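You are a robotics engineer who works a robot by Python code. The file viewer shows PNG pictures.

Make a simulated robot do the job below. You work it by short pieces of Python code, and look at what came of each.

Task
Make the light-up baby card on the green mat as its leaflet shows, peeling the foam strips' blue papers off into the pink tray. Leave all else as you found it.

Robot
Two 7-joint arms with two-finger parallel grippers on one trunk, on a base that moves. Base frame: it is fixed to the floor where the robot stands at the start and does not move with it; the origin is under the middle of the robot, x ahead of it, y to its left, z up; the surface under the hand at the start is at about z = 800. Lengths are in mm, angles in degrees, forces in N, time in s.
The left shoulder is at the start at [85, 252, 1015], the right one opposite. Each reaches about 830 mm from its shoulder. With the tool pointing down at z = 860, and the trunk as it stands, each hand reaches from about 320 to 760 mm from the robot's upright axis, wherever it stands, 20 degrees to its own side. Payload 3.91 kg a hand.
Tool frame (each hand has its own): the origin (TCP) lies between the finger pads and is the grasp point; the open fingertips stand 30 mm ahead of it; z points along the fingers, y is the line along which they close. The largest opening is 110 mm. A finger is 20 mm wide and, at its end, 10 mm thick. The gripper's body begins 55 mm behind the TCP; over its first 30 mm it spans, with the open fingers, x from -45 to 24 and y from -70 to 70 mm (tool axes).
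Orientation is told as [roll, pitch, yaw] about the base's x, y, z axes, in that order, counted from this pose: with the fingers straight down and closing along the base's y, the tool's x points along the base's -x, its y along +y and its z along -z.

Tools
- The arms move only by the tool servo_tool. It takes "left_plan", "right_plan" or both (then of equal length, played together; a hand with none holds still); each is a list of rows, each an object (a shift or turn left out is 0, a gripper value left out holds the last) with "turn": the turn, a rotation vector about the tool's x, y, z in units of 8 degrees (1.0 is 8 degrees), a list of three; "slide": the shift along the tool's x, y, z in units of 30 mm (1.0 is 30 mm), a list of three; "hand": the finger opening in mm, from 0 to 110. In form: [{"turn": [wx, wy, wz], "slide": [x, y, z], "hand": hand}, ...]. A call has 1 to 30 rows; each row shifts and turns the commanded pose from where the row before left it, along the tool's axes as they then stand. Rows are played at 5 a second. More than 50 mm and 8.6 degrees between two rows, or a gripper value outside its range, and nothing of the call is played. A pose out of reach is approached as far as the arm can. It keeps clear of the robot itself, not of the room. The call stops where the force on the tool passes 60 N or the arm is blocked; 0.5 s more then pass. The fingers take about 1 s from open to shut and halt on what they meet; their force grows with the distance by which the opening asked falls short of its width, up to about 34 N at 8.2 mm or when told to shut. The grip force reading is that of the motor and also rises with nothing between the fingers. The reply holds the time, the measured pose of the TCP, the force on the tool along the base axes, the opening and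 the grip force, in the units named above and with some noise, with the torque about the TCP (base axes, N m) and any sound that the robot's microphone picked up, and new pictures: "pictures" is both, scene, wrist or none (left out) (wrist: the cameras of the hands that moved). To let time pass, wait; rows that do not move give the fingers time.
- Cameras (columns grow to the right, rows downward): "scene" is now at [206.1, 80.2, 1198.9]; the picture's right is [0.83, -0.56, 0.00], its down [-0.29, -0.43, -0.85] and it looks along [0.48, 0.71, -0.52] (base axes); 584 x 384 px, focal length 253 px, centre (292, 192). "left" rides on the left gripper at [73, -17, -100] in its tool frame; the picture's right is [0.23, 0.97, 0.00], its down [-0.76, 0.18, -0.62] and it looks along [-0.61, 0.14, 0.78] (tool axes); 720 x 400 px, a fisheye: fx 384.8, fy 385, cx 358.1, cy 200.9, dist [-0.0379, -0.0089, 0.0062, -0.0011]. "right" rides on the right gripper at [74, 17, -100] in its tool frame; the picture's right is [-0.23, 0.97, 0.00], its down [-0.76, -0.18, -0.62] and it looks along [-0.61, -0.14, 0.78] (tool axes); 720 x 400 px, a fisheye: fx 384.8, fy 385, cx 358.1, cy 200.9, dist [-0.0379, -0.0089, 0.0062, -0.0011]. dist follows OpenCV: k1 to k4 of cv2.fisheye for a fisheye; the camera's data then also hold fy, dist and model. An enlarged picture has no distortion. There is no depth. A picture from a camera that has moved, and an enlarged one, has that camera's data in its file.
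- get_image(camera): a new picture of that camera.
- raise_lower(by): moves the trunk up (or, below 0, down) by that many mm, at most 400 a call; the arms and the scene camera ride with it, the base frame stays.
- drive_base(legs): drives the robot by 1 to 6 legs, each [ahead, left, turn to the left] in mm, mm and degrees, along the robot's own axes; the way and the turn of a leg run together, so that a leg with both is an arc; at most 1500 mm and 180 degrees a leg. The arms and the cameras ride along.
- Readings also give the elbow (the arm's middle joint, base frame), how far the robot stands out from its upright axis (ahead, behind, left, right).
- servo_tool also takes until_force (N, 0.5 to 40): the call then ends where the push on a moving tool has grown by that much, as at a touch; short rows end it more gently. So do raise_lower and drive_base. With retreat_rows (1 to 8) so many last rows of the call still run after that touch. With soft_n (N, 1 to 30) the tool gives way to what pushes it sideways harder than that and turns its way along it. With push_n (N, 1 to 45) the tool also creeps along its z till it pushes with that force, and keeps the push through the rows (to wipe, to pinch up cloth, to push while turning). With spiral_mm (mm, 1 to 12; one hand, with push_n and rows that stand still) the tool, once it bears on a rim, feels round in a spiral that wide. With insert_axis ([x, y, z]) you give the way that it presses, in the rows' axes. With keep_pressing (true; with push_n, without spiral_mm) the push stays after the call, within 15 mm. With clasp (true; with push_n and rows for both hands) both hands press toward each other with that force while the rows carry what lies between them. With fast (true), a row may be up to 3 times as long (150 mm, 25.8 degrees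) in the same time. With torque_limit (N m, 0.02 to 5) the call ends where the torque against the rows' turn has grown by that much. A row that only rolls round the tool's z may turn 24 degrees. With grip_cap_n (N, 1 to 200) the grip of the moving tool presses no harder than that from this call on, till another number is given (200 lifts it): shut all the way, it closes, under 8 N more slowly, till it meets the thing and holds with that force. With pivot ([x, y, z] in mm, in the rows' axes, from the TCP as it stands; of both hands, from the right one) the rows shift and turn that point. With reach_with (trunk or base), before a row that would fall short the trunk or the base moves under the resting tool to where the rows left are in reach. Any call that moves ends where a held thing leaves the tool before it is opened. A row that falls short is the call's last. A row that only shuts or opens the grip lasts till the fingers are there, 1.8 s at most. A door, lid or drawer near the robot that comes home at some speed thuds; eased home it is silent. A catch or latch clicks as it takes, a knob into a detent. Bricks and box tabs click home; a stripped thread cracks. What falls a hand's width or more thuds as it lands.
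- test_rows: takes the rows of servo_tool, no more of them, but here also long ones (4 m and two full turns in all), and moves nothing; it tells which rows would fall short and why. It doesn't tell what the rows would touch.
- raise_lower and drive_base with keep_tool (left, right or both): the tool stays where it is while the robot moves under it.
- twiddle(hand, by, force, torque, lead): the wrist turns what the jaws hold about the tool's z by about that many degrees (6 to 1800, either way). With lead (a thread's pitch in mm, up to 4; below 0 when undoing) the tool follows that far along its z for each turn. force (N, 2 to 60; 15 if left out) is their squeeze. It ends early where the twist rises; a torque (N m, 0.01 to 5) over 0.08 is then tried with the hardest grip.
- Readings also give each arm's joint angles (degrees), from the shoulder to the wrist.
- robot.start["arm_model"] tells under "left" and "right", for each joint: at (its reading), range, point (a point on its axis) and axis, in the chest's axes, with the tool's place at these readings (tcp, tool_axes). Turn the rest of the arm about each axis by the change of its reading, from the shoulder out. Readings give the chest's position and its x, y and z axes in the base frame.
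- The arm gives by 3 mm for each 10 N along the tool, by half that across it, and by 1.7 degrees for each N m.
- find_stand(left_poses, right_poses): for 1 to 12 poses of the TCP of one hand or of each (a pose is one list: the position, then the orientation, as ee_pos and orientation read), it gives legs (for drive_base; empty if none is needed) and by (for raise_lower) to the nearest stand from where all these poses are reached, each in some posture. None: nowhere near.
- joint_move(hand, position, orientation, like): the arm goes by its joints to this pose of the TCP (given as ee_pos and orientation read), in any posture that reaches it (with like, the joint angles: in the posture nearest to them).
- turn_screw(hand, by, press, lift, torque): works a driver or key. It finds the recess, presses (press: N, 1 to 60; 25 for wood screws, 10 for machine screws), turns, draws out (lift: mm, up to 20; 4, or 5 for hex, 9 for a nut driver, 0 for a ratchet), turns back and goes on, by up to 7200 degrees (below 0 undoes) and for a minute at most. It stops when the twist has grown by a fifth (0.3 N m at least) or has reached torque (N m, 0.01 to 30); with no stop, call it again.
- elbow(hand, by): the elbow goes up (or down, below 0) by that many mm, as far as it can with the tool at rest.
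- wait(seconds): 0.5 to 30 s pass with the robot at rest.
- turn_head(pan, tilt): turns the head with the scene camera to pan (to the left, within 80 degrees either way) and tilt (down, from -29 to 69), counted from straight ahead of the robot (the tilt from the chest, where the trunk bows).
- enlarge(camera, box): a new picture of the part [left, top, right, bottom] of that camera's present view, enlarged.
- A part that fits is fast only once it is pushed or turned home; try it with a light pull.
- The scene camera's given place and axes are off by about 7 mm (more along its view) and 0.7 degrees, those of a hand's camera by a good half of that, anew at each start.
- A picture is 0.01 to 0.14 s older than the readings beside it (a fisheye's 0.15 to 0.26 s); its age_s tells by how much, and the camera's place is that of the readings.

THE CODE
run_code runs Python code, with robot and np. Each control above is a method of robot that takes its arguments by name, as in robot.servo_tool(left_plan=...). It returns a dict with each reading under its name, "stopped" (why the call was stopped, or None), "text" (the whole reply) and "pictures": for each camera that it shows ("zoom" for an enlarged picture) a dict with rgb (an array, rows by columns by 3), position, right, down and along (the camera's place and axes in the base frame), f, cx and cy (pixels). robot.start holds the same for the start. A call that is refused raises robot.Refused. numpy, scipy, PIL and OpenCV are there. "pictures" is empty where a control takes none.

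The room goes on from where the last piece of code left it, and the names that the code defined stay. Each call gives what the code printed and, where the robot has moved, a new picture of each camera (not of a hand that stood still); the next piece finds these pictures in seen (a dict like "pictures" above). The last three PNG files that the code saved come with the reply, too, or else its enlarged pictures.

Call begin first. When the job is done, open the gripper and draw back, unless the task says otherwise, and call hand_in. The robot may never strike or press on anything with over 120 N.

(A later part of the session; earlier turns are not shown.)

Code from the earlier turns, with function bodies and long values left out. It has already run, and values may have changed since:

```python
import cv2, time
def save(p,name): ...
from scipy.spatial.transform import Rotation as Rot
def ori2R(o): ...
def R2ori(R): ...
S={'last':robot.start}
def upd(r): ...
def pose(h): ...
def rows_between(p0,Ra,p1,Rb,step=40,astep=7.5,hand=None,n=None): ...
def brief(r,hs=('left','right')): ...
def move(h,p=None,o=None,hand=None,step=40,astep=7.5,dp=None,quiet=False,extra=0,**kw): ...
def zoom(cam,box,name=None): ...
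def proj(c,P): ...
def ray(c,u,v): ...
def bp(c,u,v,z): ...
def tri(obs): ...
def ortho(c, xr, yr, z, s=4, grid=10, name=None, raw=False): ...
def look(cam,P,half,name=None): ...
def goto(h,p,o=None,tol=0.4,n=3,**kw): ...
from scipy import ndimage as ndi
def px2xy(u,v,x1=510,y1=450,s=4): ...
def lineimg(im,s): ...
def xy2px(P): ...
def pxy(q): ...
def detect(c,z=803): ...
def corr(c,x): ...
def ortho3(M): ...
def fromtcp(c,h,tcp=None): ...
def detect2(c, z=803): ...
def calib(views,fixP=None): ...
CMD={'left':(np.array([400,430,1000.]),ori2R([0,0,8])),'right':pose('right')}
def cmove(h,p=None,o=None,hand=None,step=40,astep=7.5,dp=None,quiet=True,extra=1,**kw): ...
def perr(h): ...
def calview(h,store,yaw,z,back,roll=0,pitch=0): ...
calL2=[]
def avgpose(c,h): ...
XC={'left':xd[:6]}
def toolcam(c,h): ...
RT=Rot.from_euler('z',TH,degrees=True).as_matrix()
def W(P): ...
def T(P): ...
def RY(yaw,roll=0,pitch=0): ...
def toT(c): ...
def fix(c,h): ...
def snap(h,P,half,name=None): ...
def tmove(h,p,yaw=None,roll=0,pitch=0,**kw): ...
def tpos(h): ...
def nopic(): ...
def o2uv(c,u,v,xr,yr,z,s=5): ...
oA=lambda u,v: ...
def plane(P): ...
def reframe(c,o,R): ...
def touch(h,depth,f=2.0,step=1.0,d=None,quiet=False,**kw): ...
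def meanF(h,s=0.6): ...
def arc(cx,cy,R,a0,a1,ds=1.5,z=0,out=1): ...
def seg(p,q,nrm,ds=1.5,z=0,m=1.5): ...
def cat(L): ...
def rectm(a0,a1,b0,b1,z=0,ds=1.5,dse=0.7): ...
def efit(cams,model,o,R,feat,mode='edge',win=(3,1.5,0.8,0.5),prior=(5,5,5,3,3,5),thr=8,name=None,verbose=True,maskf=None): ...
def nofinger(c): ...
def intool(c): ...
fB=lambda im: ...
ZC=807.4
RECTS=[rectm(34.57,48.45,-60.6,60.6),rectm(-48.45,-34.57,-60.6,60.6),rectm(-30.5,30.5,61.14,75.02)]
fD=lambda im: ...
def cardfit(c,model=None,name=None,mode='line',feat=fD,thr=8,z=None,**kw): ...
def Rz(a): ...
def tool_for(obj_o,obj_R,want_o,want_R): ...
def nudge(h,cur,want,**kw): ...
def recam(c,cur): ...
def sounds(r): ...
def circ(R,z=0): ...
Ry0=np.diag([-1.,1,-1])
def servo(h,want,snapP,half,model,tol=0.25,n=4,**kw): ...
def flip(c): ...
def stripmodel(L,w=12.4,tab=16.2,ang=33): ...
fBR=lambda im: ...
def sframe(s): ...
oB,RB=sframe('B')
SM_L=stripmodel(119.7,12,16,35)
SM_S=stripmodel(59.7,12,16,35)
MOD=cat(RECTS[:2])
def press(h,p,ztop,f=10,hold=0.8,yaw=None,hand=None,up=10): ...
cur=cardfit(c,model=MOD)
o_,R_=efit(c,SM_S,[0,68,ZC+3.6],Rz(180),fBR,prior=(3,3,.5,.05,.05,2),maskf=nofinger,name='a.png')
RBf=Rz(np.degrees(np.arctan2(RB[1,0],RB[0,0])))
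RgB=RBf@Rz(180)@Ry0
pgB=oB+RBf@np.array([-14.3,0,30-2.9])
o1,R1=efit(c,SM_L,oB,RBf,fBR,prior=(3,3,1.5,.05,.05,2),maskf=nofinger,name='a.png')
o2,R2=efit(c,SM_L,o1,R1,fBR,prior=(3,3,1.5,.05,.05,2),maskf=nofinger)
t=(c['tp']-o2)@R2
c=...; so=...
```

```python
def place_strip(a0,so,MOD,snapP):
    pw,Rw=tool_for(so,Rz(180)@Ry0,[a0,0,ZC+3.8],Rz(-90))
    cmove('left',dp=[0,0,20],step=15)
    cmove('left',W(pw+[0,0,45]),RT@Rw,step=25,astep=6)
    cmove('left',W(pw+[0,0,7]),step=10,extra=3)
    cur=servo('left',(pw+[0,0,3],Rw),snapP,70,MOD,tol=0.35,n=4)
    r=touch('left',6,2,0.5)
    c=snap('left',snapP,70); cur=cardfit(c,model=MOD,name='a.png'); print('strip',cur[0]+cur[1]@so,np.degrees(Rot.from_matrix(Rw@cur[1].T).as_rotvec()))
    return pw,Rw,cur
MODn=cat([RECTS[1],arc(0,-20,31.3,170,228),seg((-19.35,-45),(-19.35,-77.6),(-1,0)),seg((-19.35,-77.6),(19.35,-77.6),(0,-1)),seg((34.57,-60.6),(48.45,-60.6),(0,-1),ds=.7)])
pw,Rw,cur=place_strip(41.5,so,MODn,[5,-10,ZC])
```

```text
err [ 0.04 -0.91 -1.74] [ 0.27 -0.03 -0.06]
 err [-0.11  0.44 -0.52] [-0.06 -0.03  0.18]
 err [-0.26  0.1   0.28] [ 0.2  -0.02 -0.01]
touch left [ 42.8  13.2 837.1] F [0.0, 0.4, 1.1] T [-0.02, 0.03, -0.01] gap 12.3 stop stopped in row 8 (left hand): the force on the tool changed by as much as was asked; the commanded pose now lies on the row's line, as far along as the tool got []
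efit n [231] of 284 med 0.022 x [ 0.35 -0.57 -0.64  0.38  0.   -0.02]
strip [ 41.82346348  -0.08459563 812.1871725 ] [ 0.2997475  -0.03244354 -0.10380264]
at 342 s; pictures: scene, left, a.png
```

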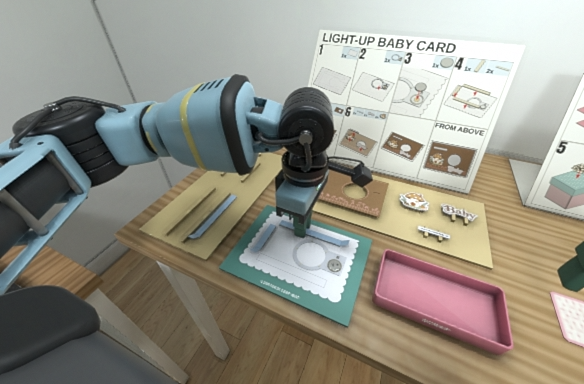

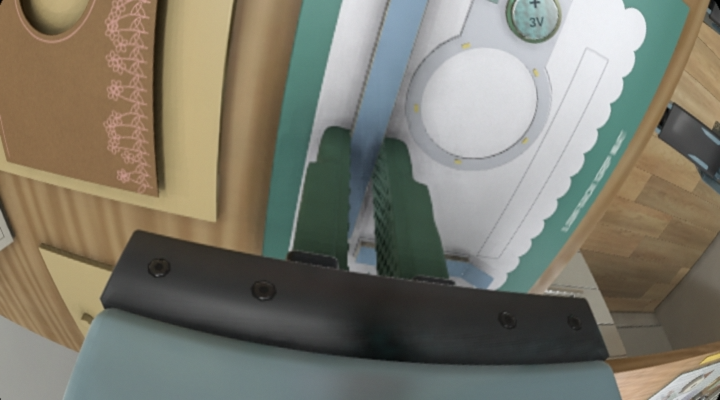

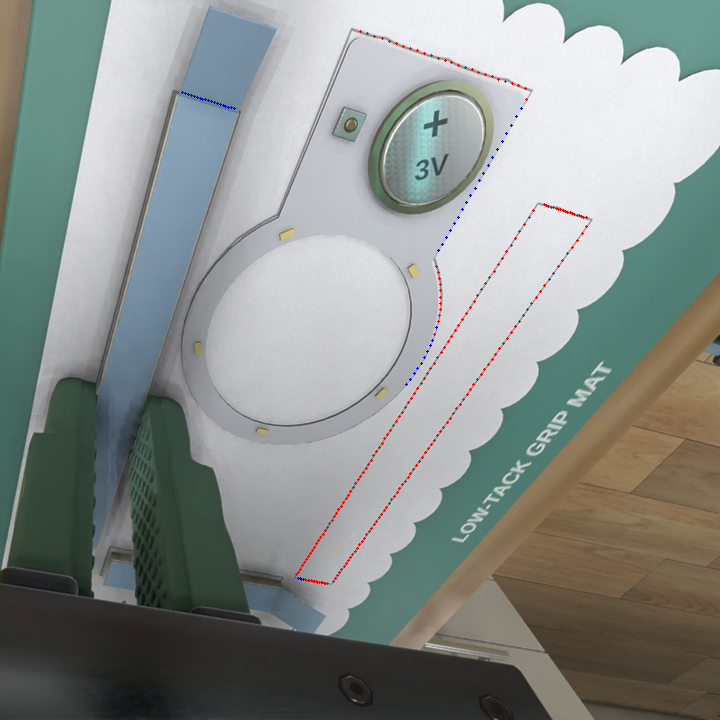

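```python
r=cmove('left',hand=19,extra=4,quiet=False)
cmove('left',dp=[0,0,22],step=6)
tmove('left',[0,0,885],0,hand=110,extra=4,grip_cap_n=200)
c=snap('left',[10,0,ZC],80); cur=cardfit(c,model=MODn); c=recam(c,cur)
o_,R_=efit(c,SM_L,[41.5,0,ZC+3.8],Rz(-90),fBR,prior=(3,3,.5,.05,.05,2),maskf=nofinger,name='a.png'); print(o_)
if np.hypot(o_[0]-41.5,o_[1])<1.3:
    press('left',[41.5,45],ZC+3.8,f=10,yaw=90,hand=0)
    for b in (15,-15,-45): press('left',[41.5,b],ZC+3.8,f=10)
```

```text
t=342.9 stop=None
 left p=[456.2, 361.7, 837.1] o=[0.0, 0.0, 98.7] F=[0.0, -0.1, 0.8] T=[0.02, 0.0, 0.01] gap=19.1 gf=0.1
  | left joints allow a turn about the tool's z of: [150.0, -190.0]
efit n [253] of 284 med 0.009 x [-0.27  0.27 -0.07 -0.   -0.   -0.01]
efit n [200] of 238 med 0.017 x [0.06 0.29 0.12 0.   0.   0.17]
[ 41.78964933  -0.06296689 811.31520311]
press [41.5, 45] touch [ 42.6  44.5 841.5] -> [ 42.6  44.6 841. ] [-0.44, 1.39, 8.51] []
press [41.5, 15] touch [ 41.2  15.  842.3] -> [ 41.2  15.1 841.9] [-0.81, 1.75, 9.88] []
press [41.5, -15] touch [ 41.2 -14.1 842.2] -> [ 42.7 -15.1 842.1] [-1.47, 2.21, 6.45] []
press [41.5, -45] touch [ 41.9 -44.9 840.7] -> [ 41.4 -46.  841.5] [-0.52, 0.65, 10.2] []
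at 375 s; pictures: scene, left, a.png
```

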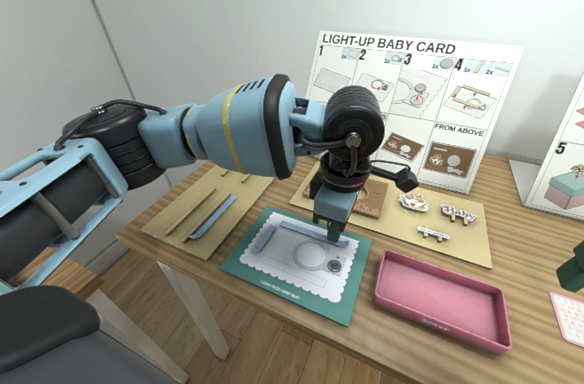

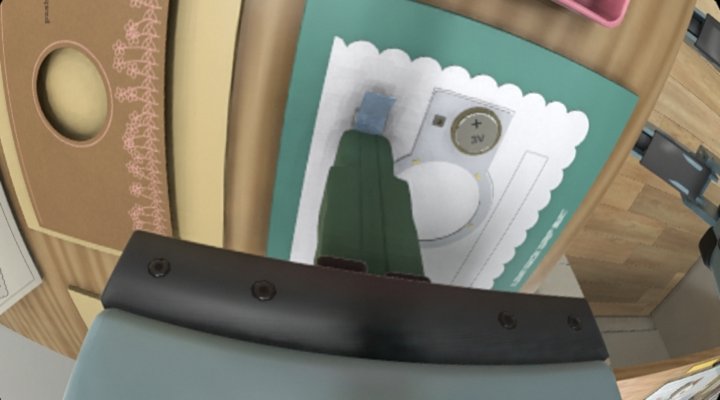

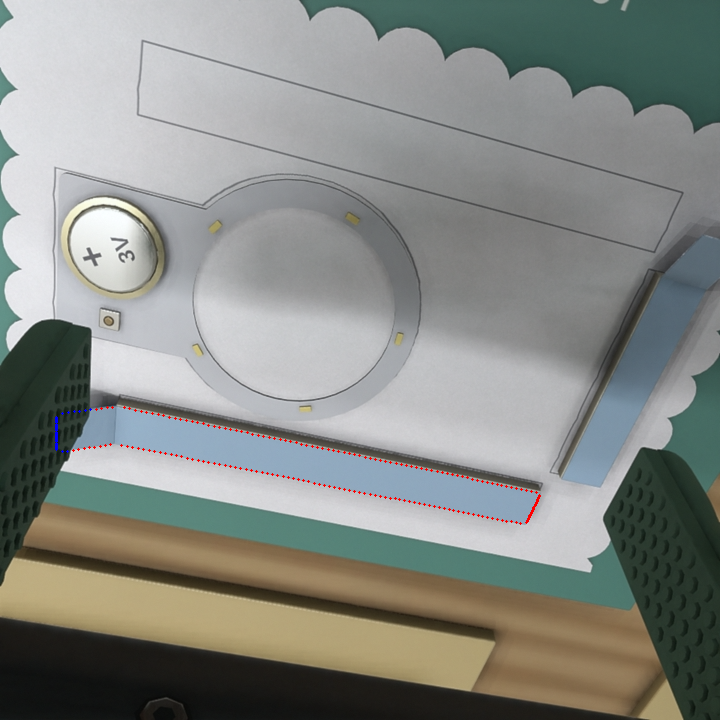

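```python
tmove('left',[30,0,880],70)
tmove('left',[0,183,880],0,hand=60,extra=3)
c=snap('left',[10,184,810],72)
oA_,RA_=efit(c,SM_L,[10,184.5,810.6],Rz(180),fBR,prior=(3,3,1.5,.05,.05,2),maskf=nofinger,name='a.png'); print(oA_,c['tp'])
tmove('left',[oA_[0],183,852],hand=0,extra=4)
tmove('left',[oA_[0],183,844],step=4)
r=touch('left',7,1.5,0.4)
r=cmove('left',dp=[0,0,-0.7],extra=3); print(r.get('left_mean force'))
r=cmove('left',dp=RT@np.array([0,-7,0]),step=1.5,extra=3,quiet=False)
c=snap('left',[10,180,810],72,'b.png')
```

```text
efit n [195] of 238 med 0.016 x [-0.34 -0.65 -0.71 -0.    0.   -0.05]
[ 10.34262152 185.14855224 809.88536579] [  0.51364943 182.70836861 880.80021841]
touch left [ 11.7 183.2 840.1] F [0.4, -0.5, 0.3] T [-0.04, -0.03, 0.0] gap 0.1 stop stopped in row 13 (left hand): the force on the tool changed by as much as was asked; the commanded pose now lies on the row's line, as far along as the tool got []
[1.47, 1.12, 2.3]
t=385.6 stop=None
 left p=[400.6, 518.8, 839.8] o=[-0.1, -0.1, 8.6] F=[0.2, 1.5, 2.7] T=[0.05, 0.0, 0.02] gap=0.1 gf=26.3
  | left joints allow a turn about the tool's z of: [40.0, -300.0]
at 386 s; pictures: scene, left, a.png, b.png
```

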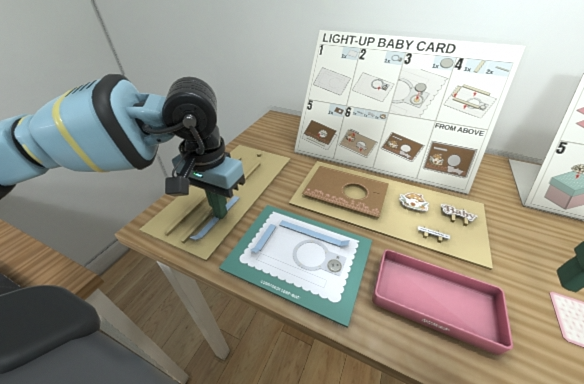

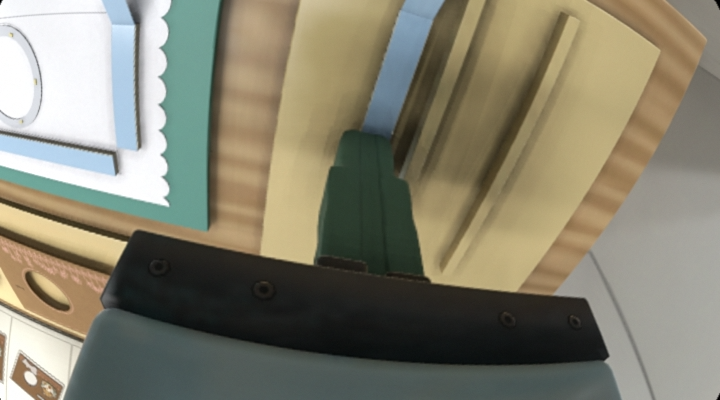

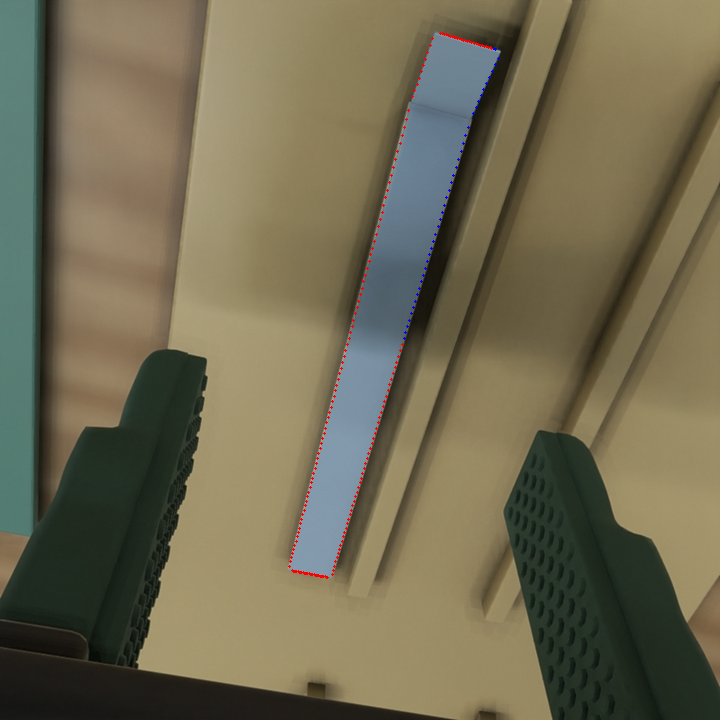

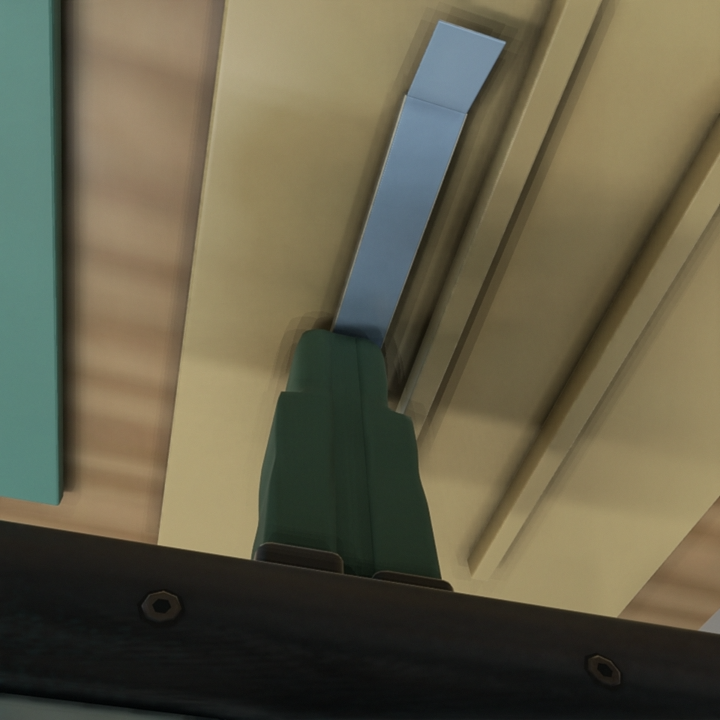

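```python
r=cmove('left',dp=RT@np.array([0,-11,0]),step=1.5,extra=3,quiet=False)
cmove('left',dp=[0,0,10],step=4)
tmove('left',[10,167,868],0,hand=40,extra=4)
c=snap('left',[10,167,810],72)
oA_,RA_=efit(c,SM_L,[10,168,810.3],Rz(180),fBR,prior=(3,3,1.5,.05,.05,4),maskf=nofinger,name='a.png',win=(5,3,1.5,.8,.5)); print(oA_,c['tp'])
```

```text
t=387.9 stop=None
 left p=[401.6, 506.4, 839.9] o=[0.0, -0.1, 8.6] F=[-1.0, 1.6, 3.5] T=[0.09, 0.02, -0.01] gap=0.1 gf=26.3
  | left joints allow a turn about the tool's z of: [40.0, -290.0]
efit n [230] of 238 med 0.021 x [ 0.9  -2.26  0.17 -0.    0.   -1.99]
[  9.10397048 170.25886823 810.47191452] [ 10.23157483 165.94392655 867.99593793]
at 390 s; pictures: scene, left, a.png
```

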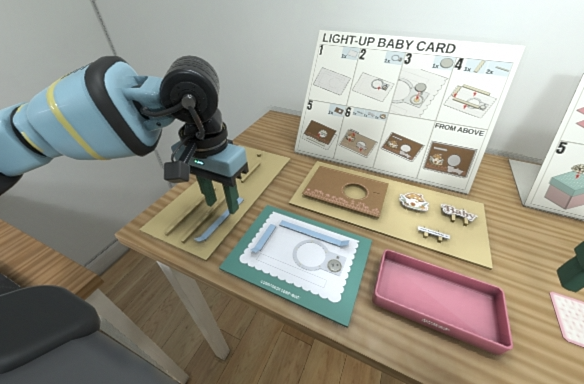

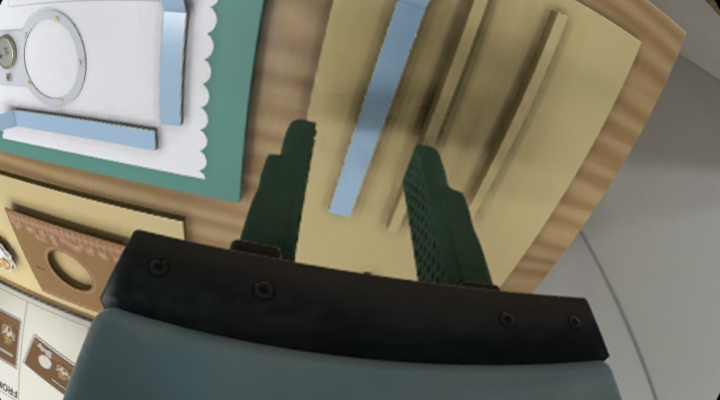

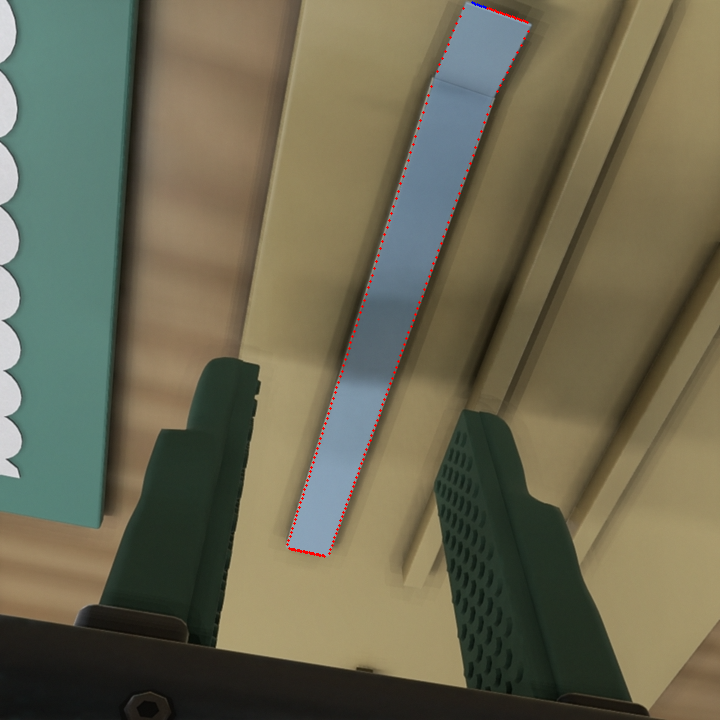

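```python
RA_=Rz(np.degrees(np.arctan2(RA_[1,0],RA_[0,0])))
nudge('left',(c['tp'],c['tR']),(oA_+RA_@np.array([-15,0,38.0]),RA_@Rz(180)@Ry0),step=8,extra=3,hand=19)
c=snap('left',oA_,72)
o2,R2=efit(c,SM_L,oA_,RA_,fBR,prior=(3,3,1.5,.05,.05,2),maskf=nofinger); t=(c['tp']-o2)@R2; print(t,S['last']['left_finger_gap'])
nudge('left',(c['tp'],c['tR']),(o2+R2@np.array([-15,0,31.0]),R2@Rz(180)@Ry0),step=3,extra=1)
r=touch('left',7,1.5,0.5)
cmove('left',dp=[0,0,0.8],extra=1)
r=cmove('left',hand=0,grip_cap_n=6,extra=8,quiet=False)
r=cmove('left',dp=[0,0,20],step=4,extra=2,quiet=False)
c=snap('left',oA_+[0,0,20],75)
so,sR=efit(intool(c),SM_L,[15,0,26.5],Rz(180)@Ry0,fBR,prior=(3,3,1.5,1,1,2),maskf=nofinger,name='b.png'); print(so)
```

```text
efit n [147] of 238 med 0.014 x [-0.04 -0.95 -0.32  0.    0.    0.04]
[-14.81426924   0.21682381  37.63316252] 18.8
touch left [ 25.1 171.4 836.2] F [-0.3, -0.3, 0.0] T [-0.02, 0.01, 0.05] gap 18.8 stop stopped in row 14 (left hand): the force on the tool changed by as much as was asked; the commanded pose now lies on the row's line, as far along as the tool got []
t=398.8 stop=None
 left p=[414.4, 514.0, 837.4] o=[0.4, 0.3, 6.7] F=[0.1, 0.6, 0.2] T=[0.02, 0.01, -0.01] gap=12.0 gf=11.2
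  | left joints allow a turn about the tool's z of: [40.0, -300.0]
t=400.3 stop=None
 left p=[414.6, 514.8, 857.5] o=[0.3, 0.2, 6.7] F=[-0.1, -0.4, 0.1] T=[0.0, -0.01, 0.03] gap=12.0 gf=11.2
  | left joints allow a turn about the tool's z of: [40.0, -300.0]
efit n [116] of 238 med 0.01 x [ 0.03  0.41  1.17 -0.03  1.47  0.37]
[15.02564234 -0.41337338 25.32878442]
at 400 s; pictures: scene, left, b.png
```

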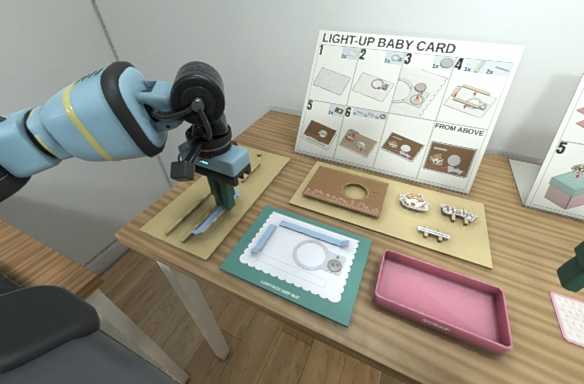

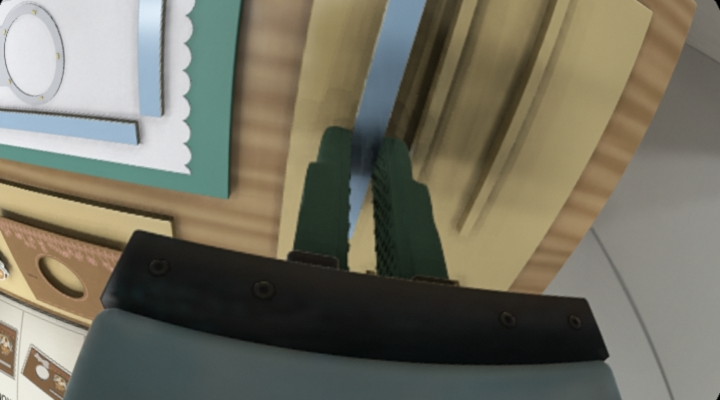

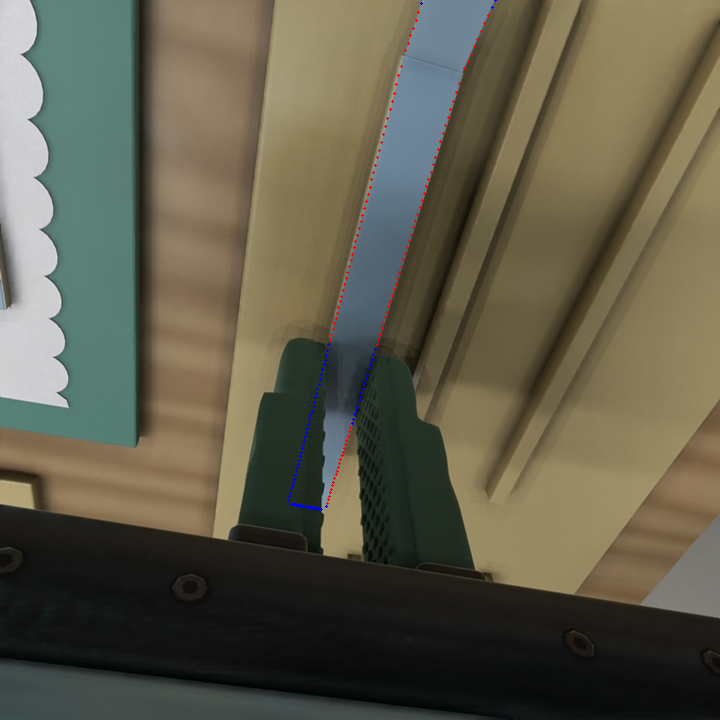

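```python
ct=intool(c)
for z in (26,27): print(z,(bp(ct,402,56,z)+bp(ct,464,71,z))/2-[59.85,0,0])
acc=[];s_=6
for v in calL2:
    d=toT(corr(fromtcp(v,'left',avgpose(v,'left')),XC['left'])); ap=avgpose(v,'left'); d['tp']=T(ap[0]); d['tR']=RT.T@ap[1]
    d=recam(d,cardfit(d,verbose=False))
    im=ortho(d,(-72,72),(-98,98),ZC,s=s_,raw=True).astype(np.float32)
    val=im[...,0]/(im[...,1]+1); val[(im.max(2)<5)]=np.nan
    dark=ndi.binary_dilation((im[...,1]<75)&(im[...,0]<60)&(im[...,2]/(im[...,1]+1)<0.85),iterations=3); val[dark]=np.nan
    acc.append(val)
import warnings; warnings.simplefilter('ignore')
Mv=np.nanmedian(np.array(acc),0); Mv=np.nan_to_num(Mv,nan=0.5)
mask=(cv2.GaussianBlur(Mv,(0,0),1)>0.83).astype(np.uint8)
cs,_=cv2.findContours(mask,cv2.RETR_EXTERNAL,cv2.CHAIN_APPROX_NONE); cs=max(cs,key=cv2.contourArea)[:,0].astype(float)
def contour_model(Pc,step,sm=2,grow=0.0,maxturn=40):
    Pc=ndi.gaussian_filter1d(Pc,sm,axis=0,mode='wrap'); t=np.roll(Pc,-3,0)-np.roll(Pc,3,0); t/=np.linalg.norm(t,axis=1)[:,None]
    area=np.sum(Pc[:,0]*np.roll(Pc[:,1],-1)-Pc[:,1]*np.roll(Pc[:,0],-1)); n=np.c_[t[:,1],-t[:,0]]*np.sign(area)
    ok=(np.roll(t,5,0)*np.roll(t,-5,0)).sum(1)>np.cos(np.radians(maxturn))
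    Pc=Pc+grow*n
    return np.c_[Pc,0*Pc[:,0]][ok][::step],np.c_[n,0*n[:,0]][ok][::step]
EDGE=contour_model(np.c_[72-(cs[:,1]+.5)/s_,98-(cs[:,0]+.5)/s_],7,grow=0.08)
print(len(EDGE[0]),EDGE[0].min(0),EDGE[0].max(0))
fRG=lambda im: 200*im[...,0]/(im[...,1]+1)
def nof2(c):
    im=c['rgb'].astype(np.float32); g=((im[...,1]>im[...,0]*1.15)&(im[...,1]>im[...,2]*1.2))|(im.max(2)<40)
    return ~ndi.binary_dilation(ndi.binary_opening(g,iterations=3),iterations=6)
def edgefit(c,name=None,**kw): return cardfit(c,model=EDGE,mode='edge',feat=fRG,thr=20,maskf=nof2,name=name,**kw)
for v in calL2[::5]:
    d=toT(corr(fromtcp(v,'left',avgpose(v,'left')),XC['left'])); ap=avgpose(v,'left'); d['tp']=T(ap[0]); d['tR']=RT.T@ap[1]
    print(np.round(edgefit(d,name='a.png')[0]-cardfit(d,verbose=False)[0],2))
```

```text
26 [15.50308104 -1.04499334 26.        ]
27 [15.46493645 -0.88372719 27.        ]
474 [-63.99665538 -89.58997661   0.        ] [63.66333333 89.36500386  0.        ]
efit n [397] of 474 med 0.023 x [ 0.66  0.84  0.17 -0.01 -0.17  0.03]
[ 0.05 -0.13 -0.09]
efit n [399] of 474 med 0.024 x [-0.19  0.37 -0.19 -0.01 -0.15  0.03]
[-0.01 -0.14 -0.11]
efit n [407] of 474 med 0.023 x [0.16 0.03 0.6  0.18 0.15 0.1 ]
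[-0.17 -0.04  0.02]
efit n [436] of 474 med 0.032 x [-0.4   0.16 -0.16  0.15  0.24  0.05]
[-0.19  0.11  0.03]
efit n [409] of 474 med 0.024 x [ 0.28  0.39  0.26 -0.04 -0.08  0.09]
[ 0.05 -0.2  -0.11]
at 400 s; pictures: a.png
```

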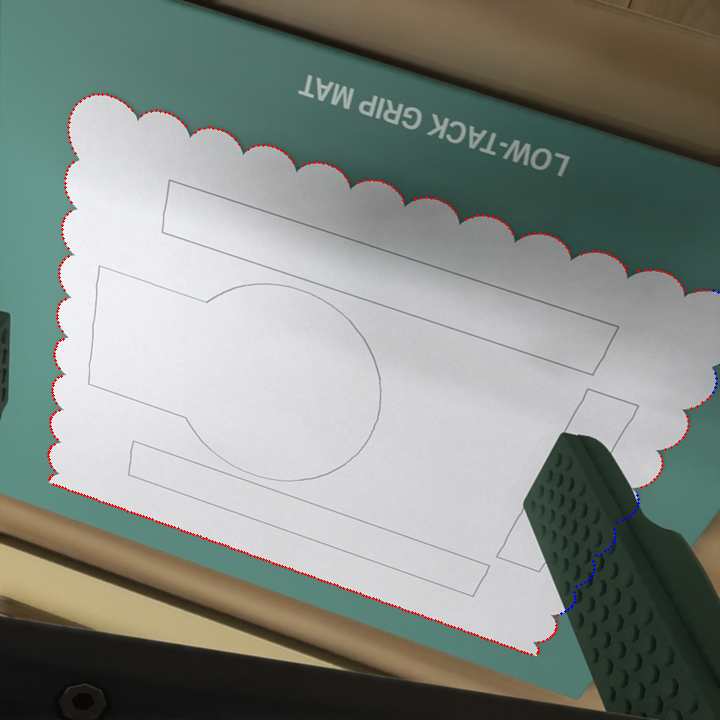

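```python
def servo(h,want,snapP,half,fit=None,tol=0.35,n=4):
    fit=fit or edgefit
    for i in range(n+1):
        c=snap(h,snapP,half); cur=fit(c,verbose=False)
        e=want[0]-cur[0]; a=np.degrees(Rot.from_matrix(want[1]@cur[1].T).as_rotvec()); print(' err',np.round(e,2),np.round(a,2))
        if (np.linalg.norm(e[:2])<tol and abs(a[2])<0.3 and abs(e[2])<1.0) or i==n: return cur
        nudge(h,cur,want,step=1.5,extra=3)
so=np.array([15.3,-0.35,26.3]); sRy=Rz(180)@Ry0@Rz(0.45)
pw,Rw=tool_for(so,sRy,[-41.5,0,ZC+3.8],Rz(-90))
cmove('left',dp=[0,0,25],step=15)
cmove('left',W(pw+[0,0,45]),RT@Rw,step=25,astep=6)
cmove('left',W(pw+[0,0,7]),step=10,extra=3)
cur=servo('left',(pw+[0,0,3],Rw),[-15,-20,ZC],80)
r=touch('left',6,2,0.5)
c=snap('left',[-15,-20,ZC],80); cur=edgefit(c,name='a.png'); print('strip',cur[0]+cur[1]@so,np.degrees(Rot.from_matrix(Rw@cur[1].T).as_rotvec()))
```

```text
err [ 0.52  0.19 -3.15] [0.1  0.18 0.29]
 err [-0.48 -0.25 -0.28] [ 0.11  0.17 -0.23]
 err [ 0.27  0.15 -0.32] [ 0.29 -0.17  0.28]
touch left [-42.3  16.2 837.4] F [-0.9, -0.9, -2.1] T [-0.03, 0.03, -0.01] gap 12.0 stop stopped in row 5 (left hand): the force on the tool changed by as much as was asked; the commanded pose now lies on the row's line, as far along as the tool got []
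efit n [224] of 474 med 0.035 x [-0.71  0.69 -0.56  0.42  0.02  0.2 ]
strip [-41.20869887   0.015165   811.75702169] [ 0.40420301 -0.44149417  0.29479979]
at 410 s; pictures: scene, left, a.png
```

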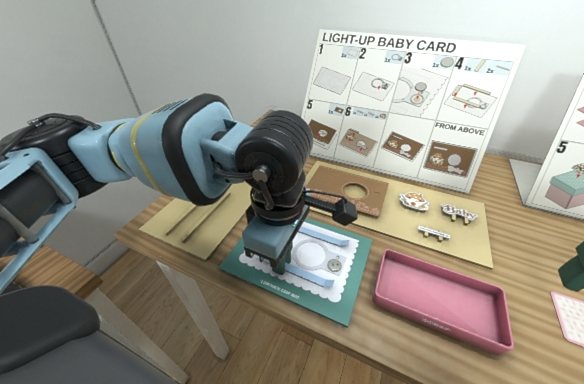

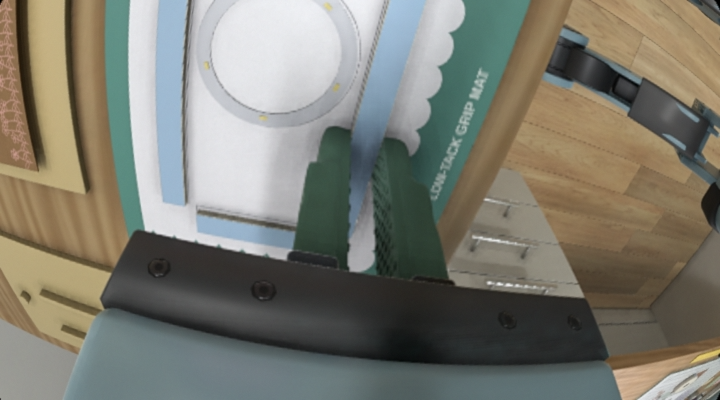

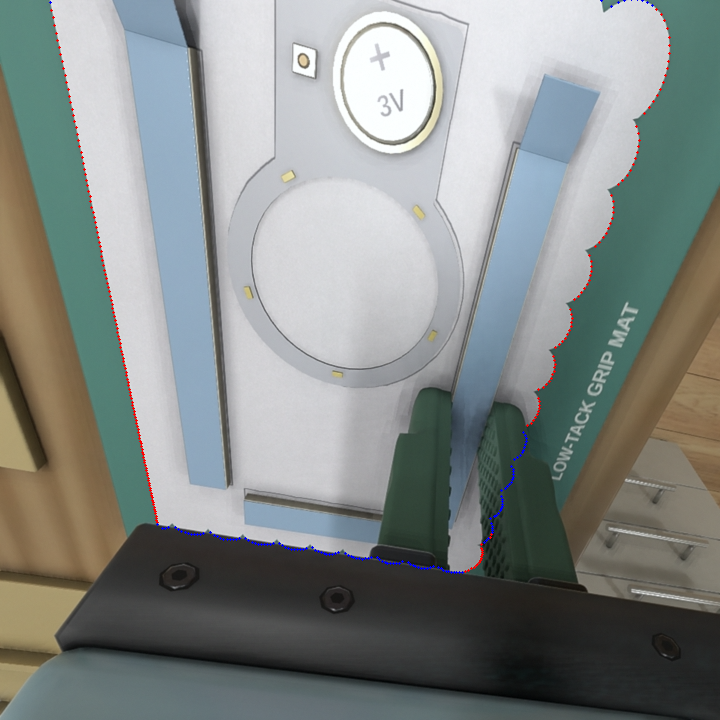

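```python
r=touch('left',4,3,0.4)
r=cmove('left',hand=19,extra=4,quiet=False)
cmove('left',dp=[0,0,22],step=6)
tmove('left',[-20,0,885],0,hand=110,extra=4,grip_cap_n=200)
c=snap('left',[0,0,ZC],90); cur=edgefit(c); c=recam(c,cur)
o_,R_=efit(c,SM_L,[-41.5,0,ZC+3.8],Rz(-90),fBR,prior=(3,3,.5,.05,.05,2),maskf=nofinger); print(o_)
ortho(c,(-72,72),(-98,98),ZC+3.8,s=5,name='a.png')
if np.hypot(o_[0]+41.5,o_[1])<1.3:
    press('left',[-41.5,45],ZC+3.8,f=10,yaw=90,hand=0)
    for b in (15,-15,-45): press('left',[-41.5,b],ZC+3.8,f=10)
```

```text
touch left [-42.4  16.3 837.4] F [-0.3, 0.2, 0.2] T [-0.05, 0.01, -0.03] gap 12.0 stop stopped in row 6 (left hand): the force on the tool changed by as much as was asked; the commanded pose now lies on the row's line, as far along as the tool got []
t=413.1 stop=None
 left p=[371.5, 351.9, 837.4] o=[0.4, 0.1, 98.1] F=[0.3, -0.3, -1.0] T=[-0.01, -0.03, 0.01] gap=18.9 gf=0.2
  | left joints allow a turn about the tool's z of: [160.0, -180.0]
efit n [382] of 474 med 0.018 x [-0.24  0.62  0.1   0.13 -0.19  0.06]
efit n [238] of 238 med 0.053 x [-0.26 -0.1   0.64 -0.01  0.   -0.52]
[-41.60423517   0.26331699 811.84214476]
press [-41.5, 45] touch [-39.2  46.2 842.1] -> [-39.7  45.3 840.8] [-0.54, 1.7, 8.99] []
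press [-41.5, 15] touch [-39.2  14.7 841.9] -> [-39.6  14.6 841.5] [0.94, 1.63, 9.02] []
press [-41.5, -15] touch [-42.  -16.3 841.1] -> [-40.5 -16.  840.8] [-2.36, -0.73, 8.96] []
press [-41.5, -45] touch [-41.  -45.5 840.6] -> [-40.6 -45.5 840.1] [-1.85, -0.52, 8.81] []
at 444 s; pictures: scene, left, a.png
```

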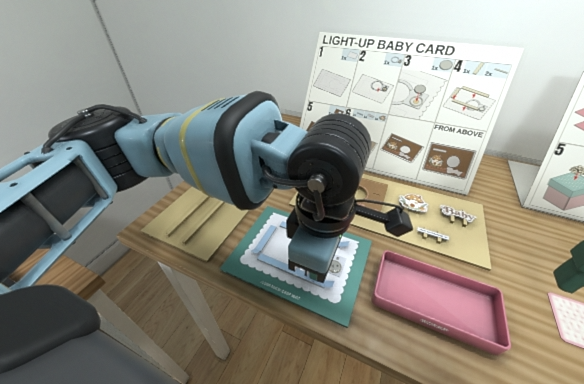

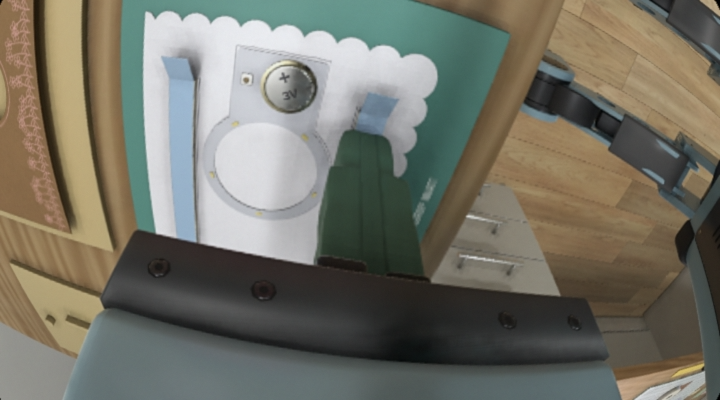

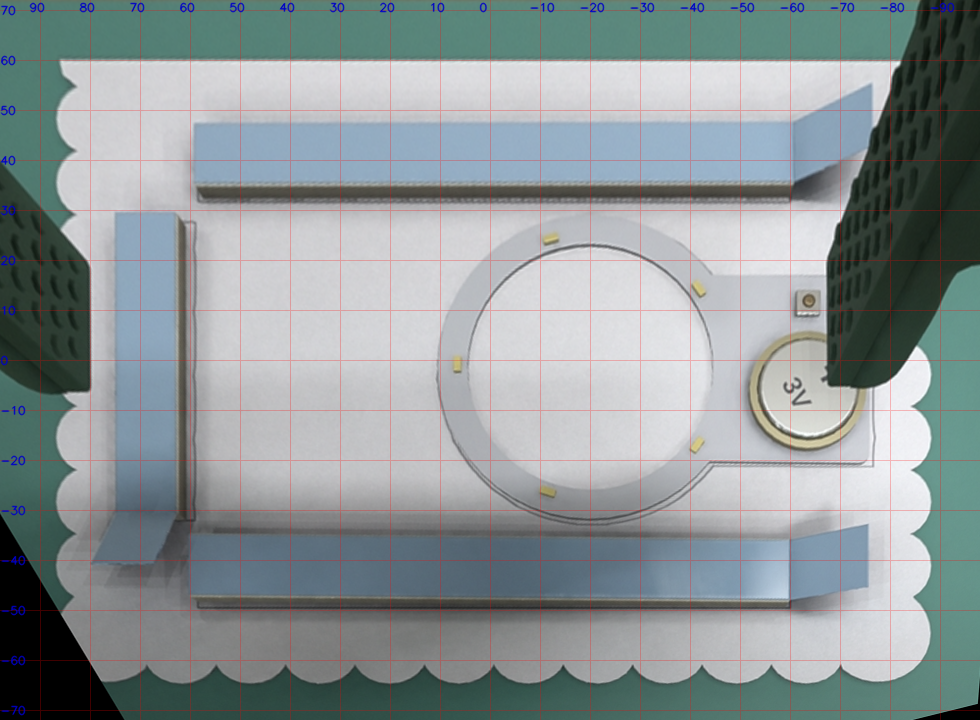

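```python
tmove('left',[0,-50,875],90,hand=24)
tmove('left',[41.8,-72,862],90,extra=3)
CMD['right']=pose('right'); print(tpos('right'))
r=tmove('right',[-20,-300,940],25,pitch=-10)
r=tmove('right',[-45,-225,895],55,pitch=-25,extra=3,quiet=False)
print(r['right_joint angles'],r['right_elbow'])
def rlook(P,half,name=None):
    return toT(look('right',W(P),half,name))
rlook([35,-40,820],70,'a.png')
c=snap('left',[30,-50,ZC],55); cur=edgefit(c,name='b.png'); print(cur[0])
```

```text
[ -42.  -328.2 1000.8]
t=449.1 stop=None
 right p=[404.3, 112.3, 894.5] o=[-0.1, -25.1, 63.8] F=[-0.2, 0.5, -0.7] T=[0.0, 0.02, -0.01] gap=110.3 gf=0.1
  | right joints allow a turn about the tool's z of: [320.0, -20.0]
[124.6, 44.7, -78.9, 132.8, -96.4, 77.1, -146.4] [372.2, -267.1, 1019.8]
efit n [80] of 474 med 0.023 x [-0.09  0.36  0.35  0.36  0.    0.02]
[ 41.10575252 -72.13355416 862.78714218]
at 449 s; pictures: scene, right, left, a.png, b.png
```

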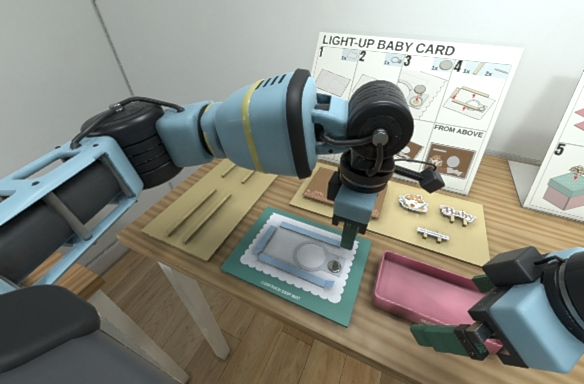

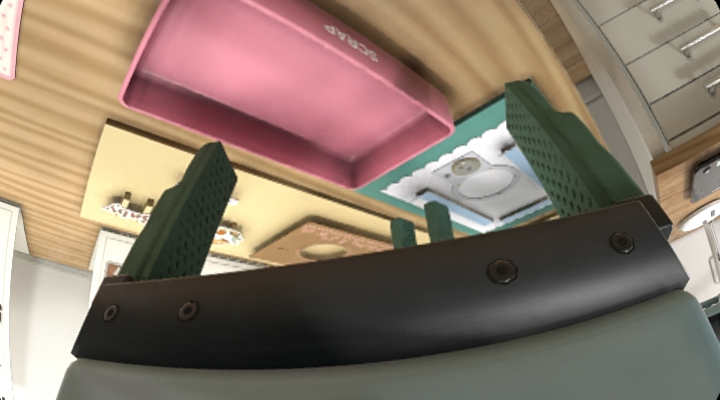

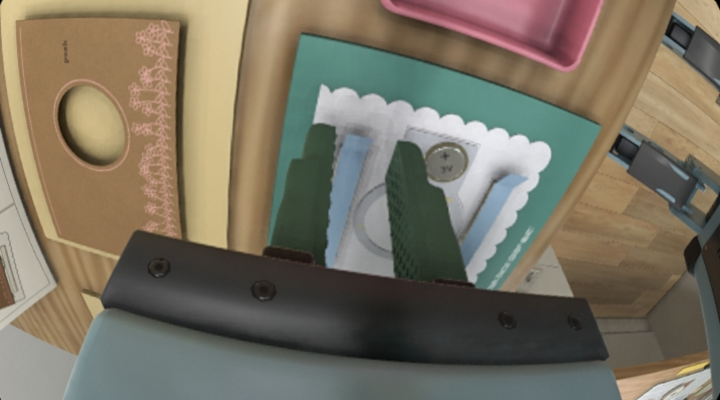

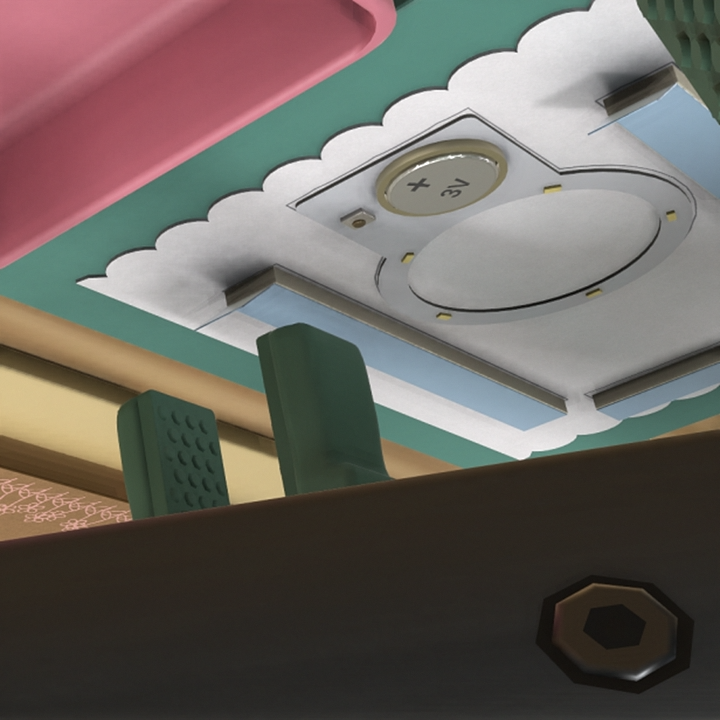

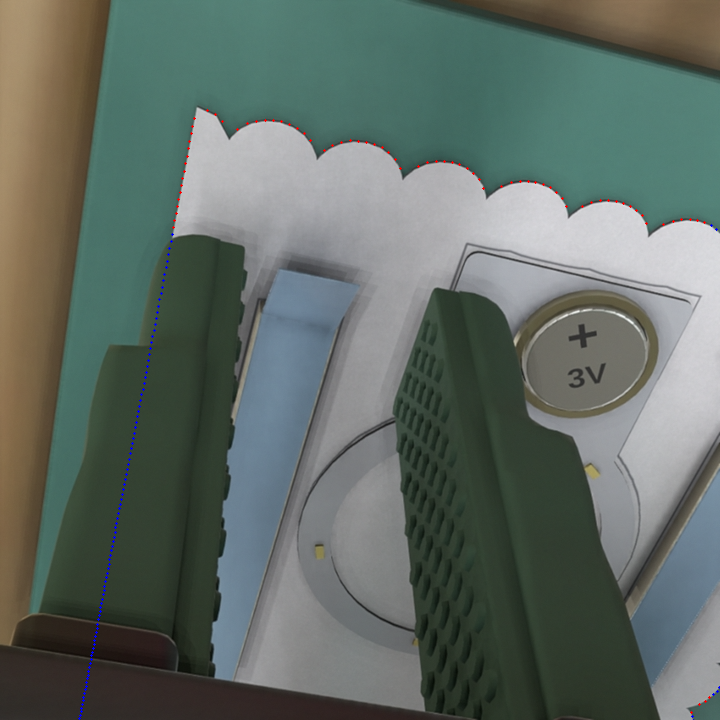

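```python
r=tmove('right',[-45,-225,900],55,pitch=-45,extra=1)
nudge('left',cur,(np.array([41.9,-73,843.5]),Rz(90)@Ry0),step=5,extra=2)
r=cmove('left',hand=0,grip_cap_n=6,extra=8,quiet=False)
a1=flip(rlook([42,-62,820],30))
r=cmove('left',dp=RT@np.array([0,3,5]),step=1.5,extra=3,quiet=False)
a2=flip(rlook([42,-62,820],30))
save(np.hstack([a1,a2]),'a.png')
c=snap('left',[40,-60,815],35,'b.png')
```

```text
t=454.4 stop=None
 left p=[470.2, 276.5, 842.9] o=[0.2, -0.4, 98.6] F=[0.1, 0.0, -0.4] T=[0.01, -0.01, 0.0] gap=11.4 gf=7.0
  | left joints allow a turn about the tool's z of: [150.0, -190.0]
t=455.9 stop=None
 left p=[470.9, 279.2, 847.4] o=[0.2, -0.4, 98.6] F=[0.4, 0.5, 0.8] T=[0.0, 0.01, 0.02] gap=11.4 gf=7.1
  | left joints allow a turn about the tool's z of: [150.0, -190.0]
at 456 s; pictures: scene, right, left, a.png, b.png
```

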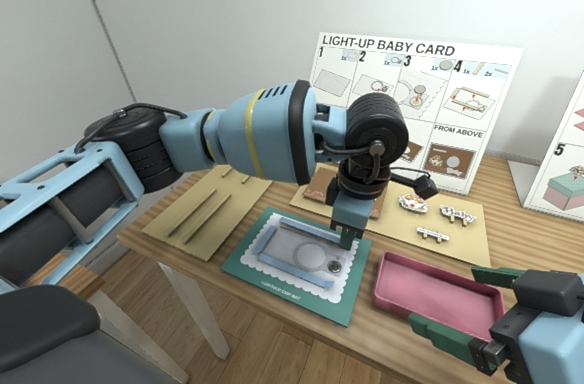

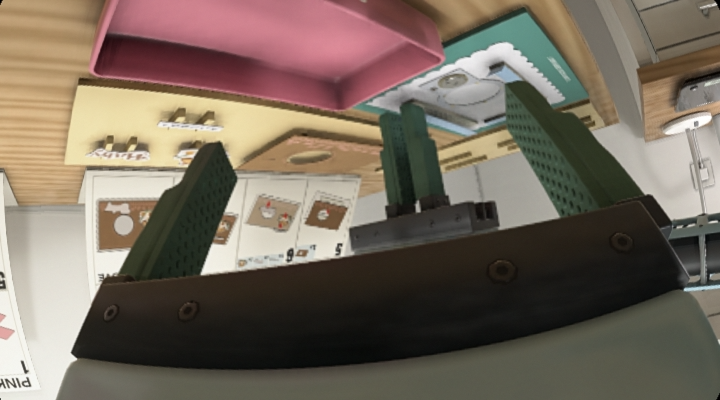

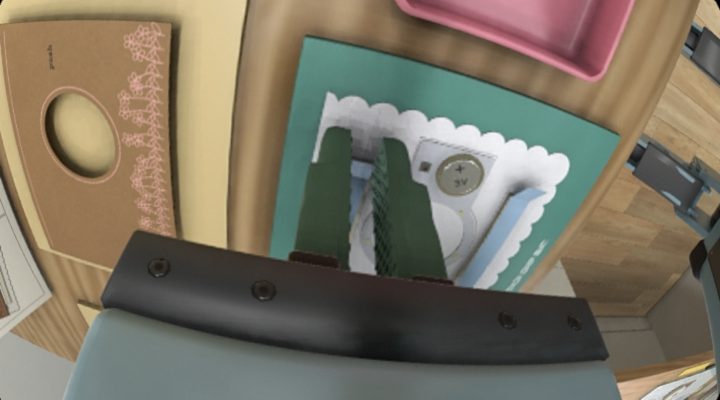

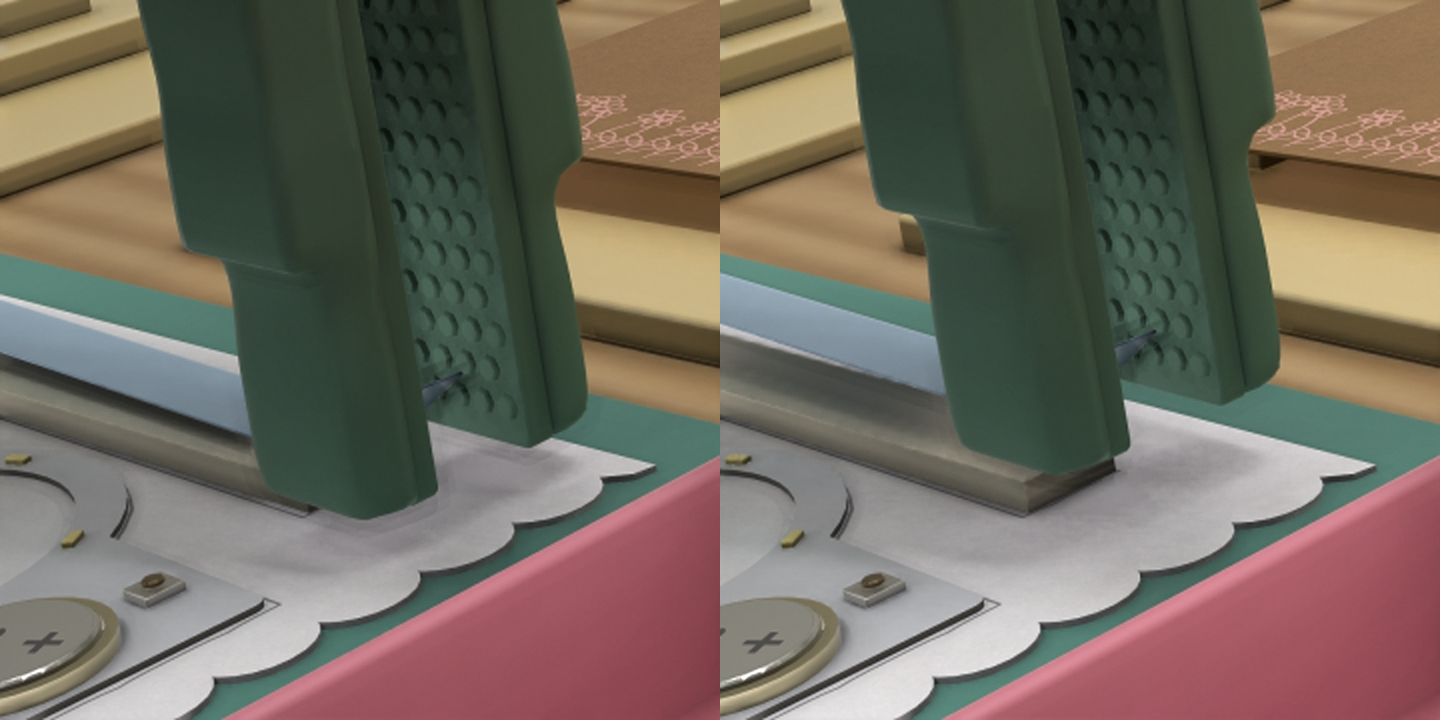

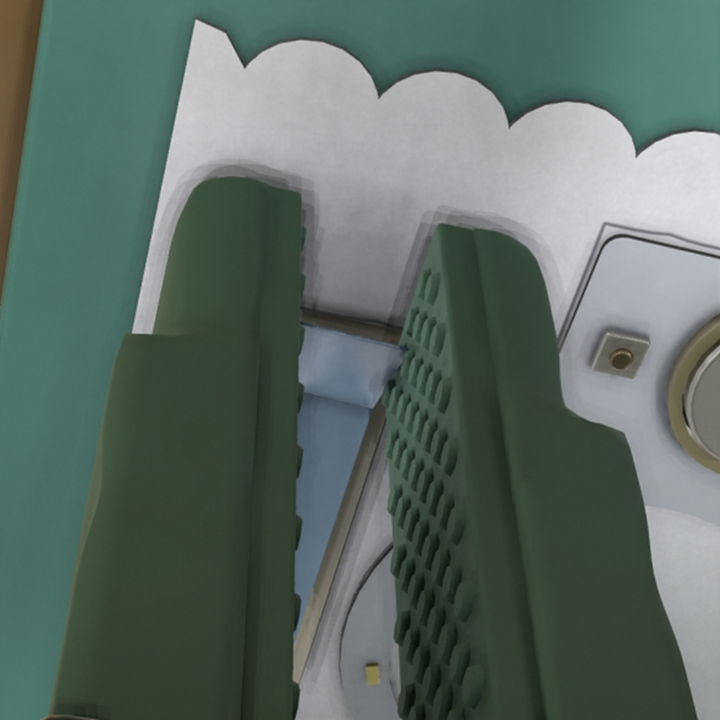

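```python
save(flip(rlook([42,-5,820],60)),'a.png')
zoom('scene',[255,200,375,280],'b.png');
```

```text
at 456 s; pictures: a.png, b.png
```

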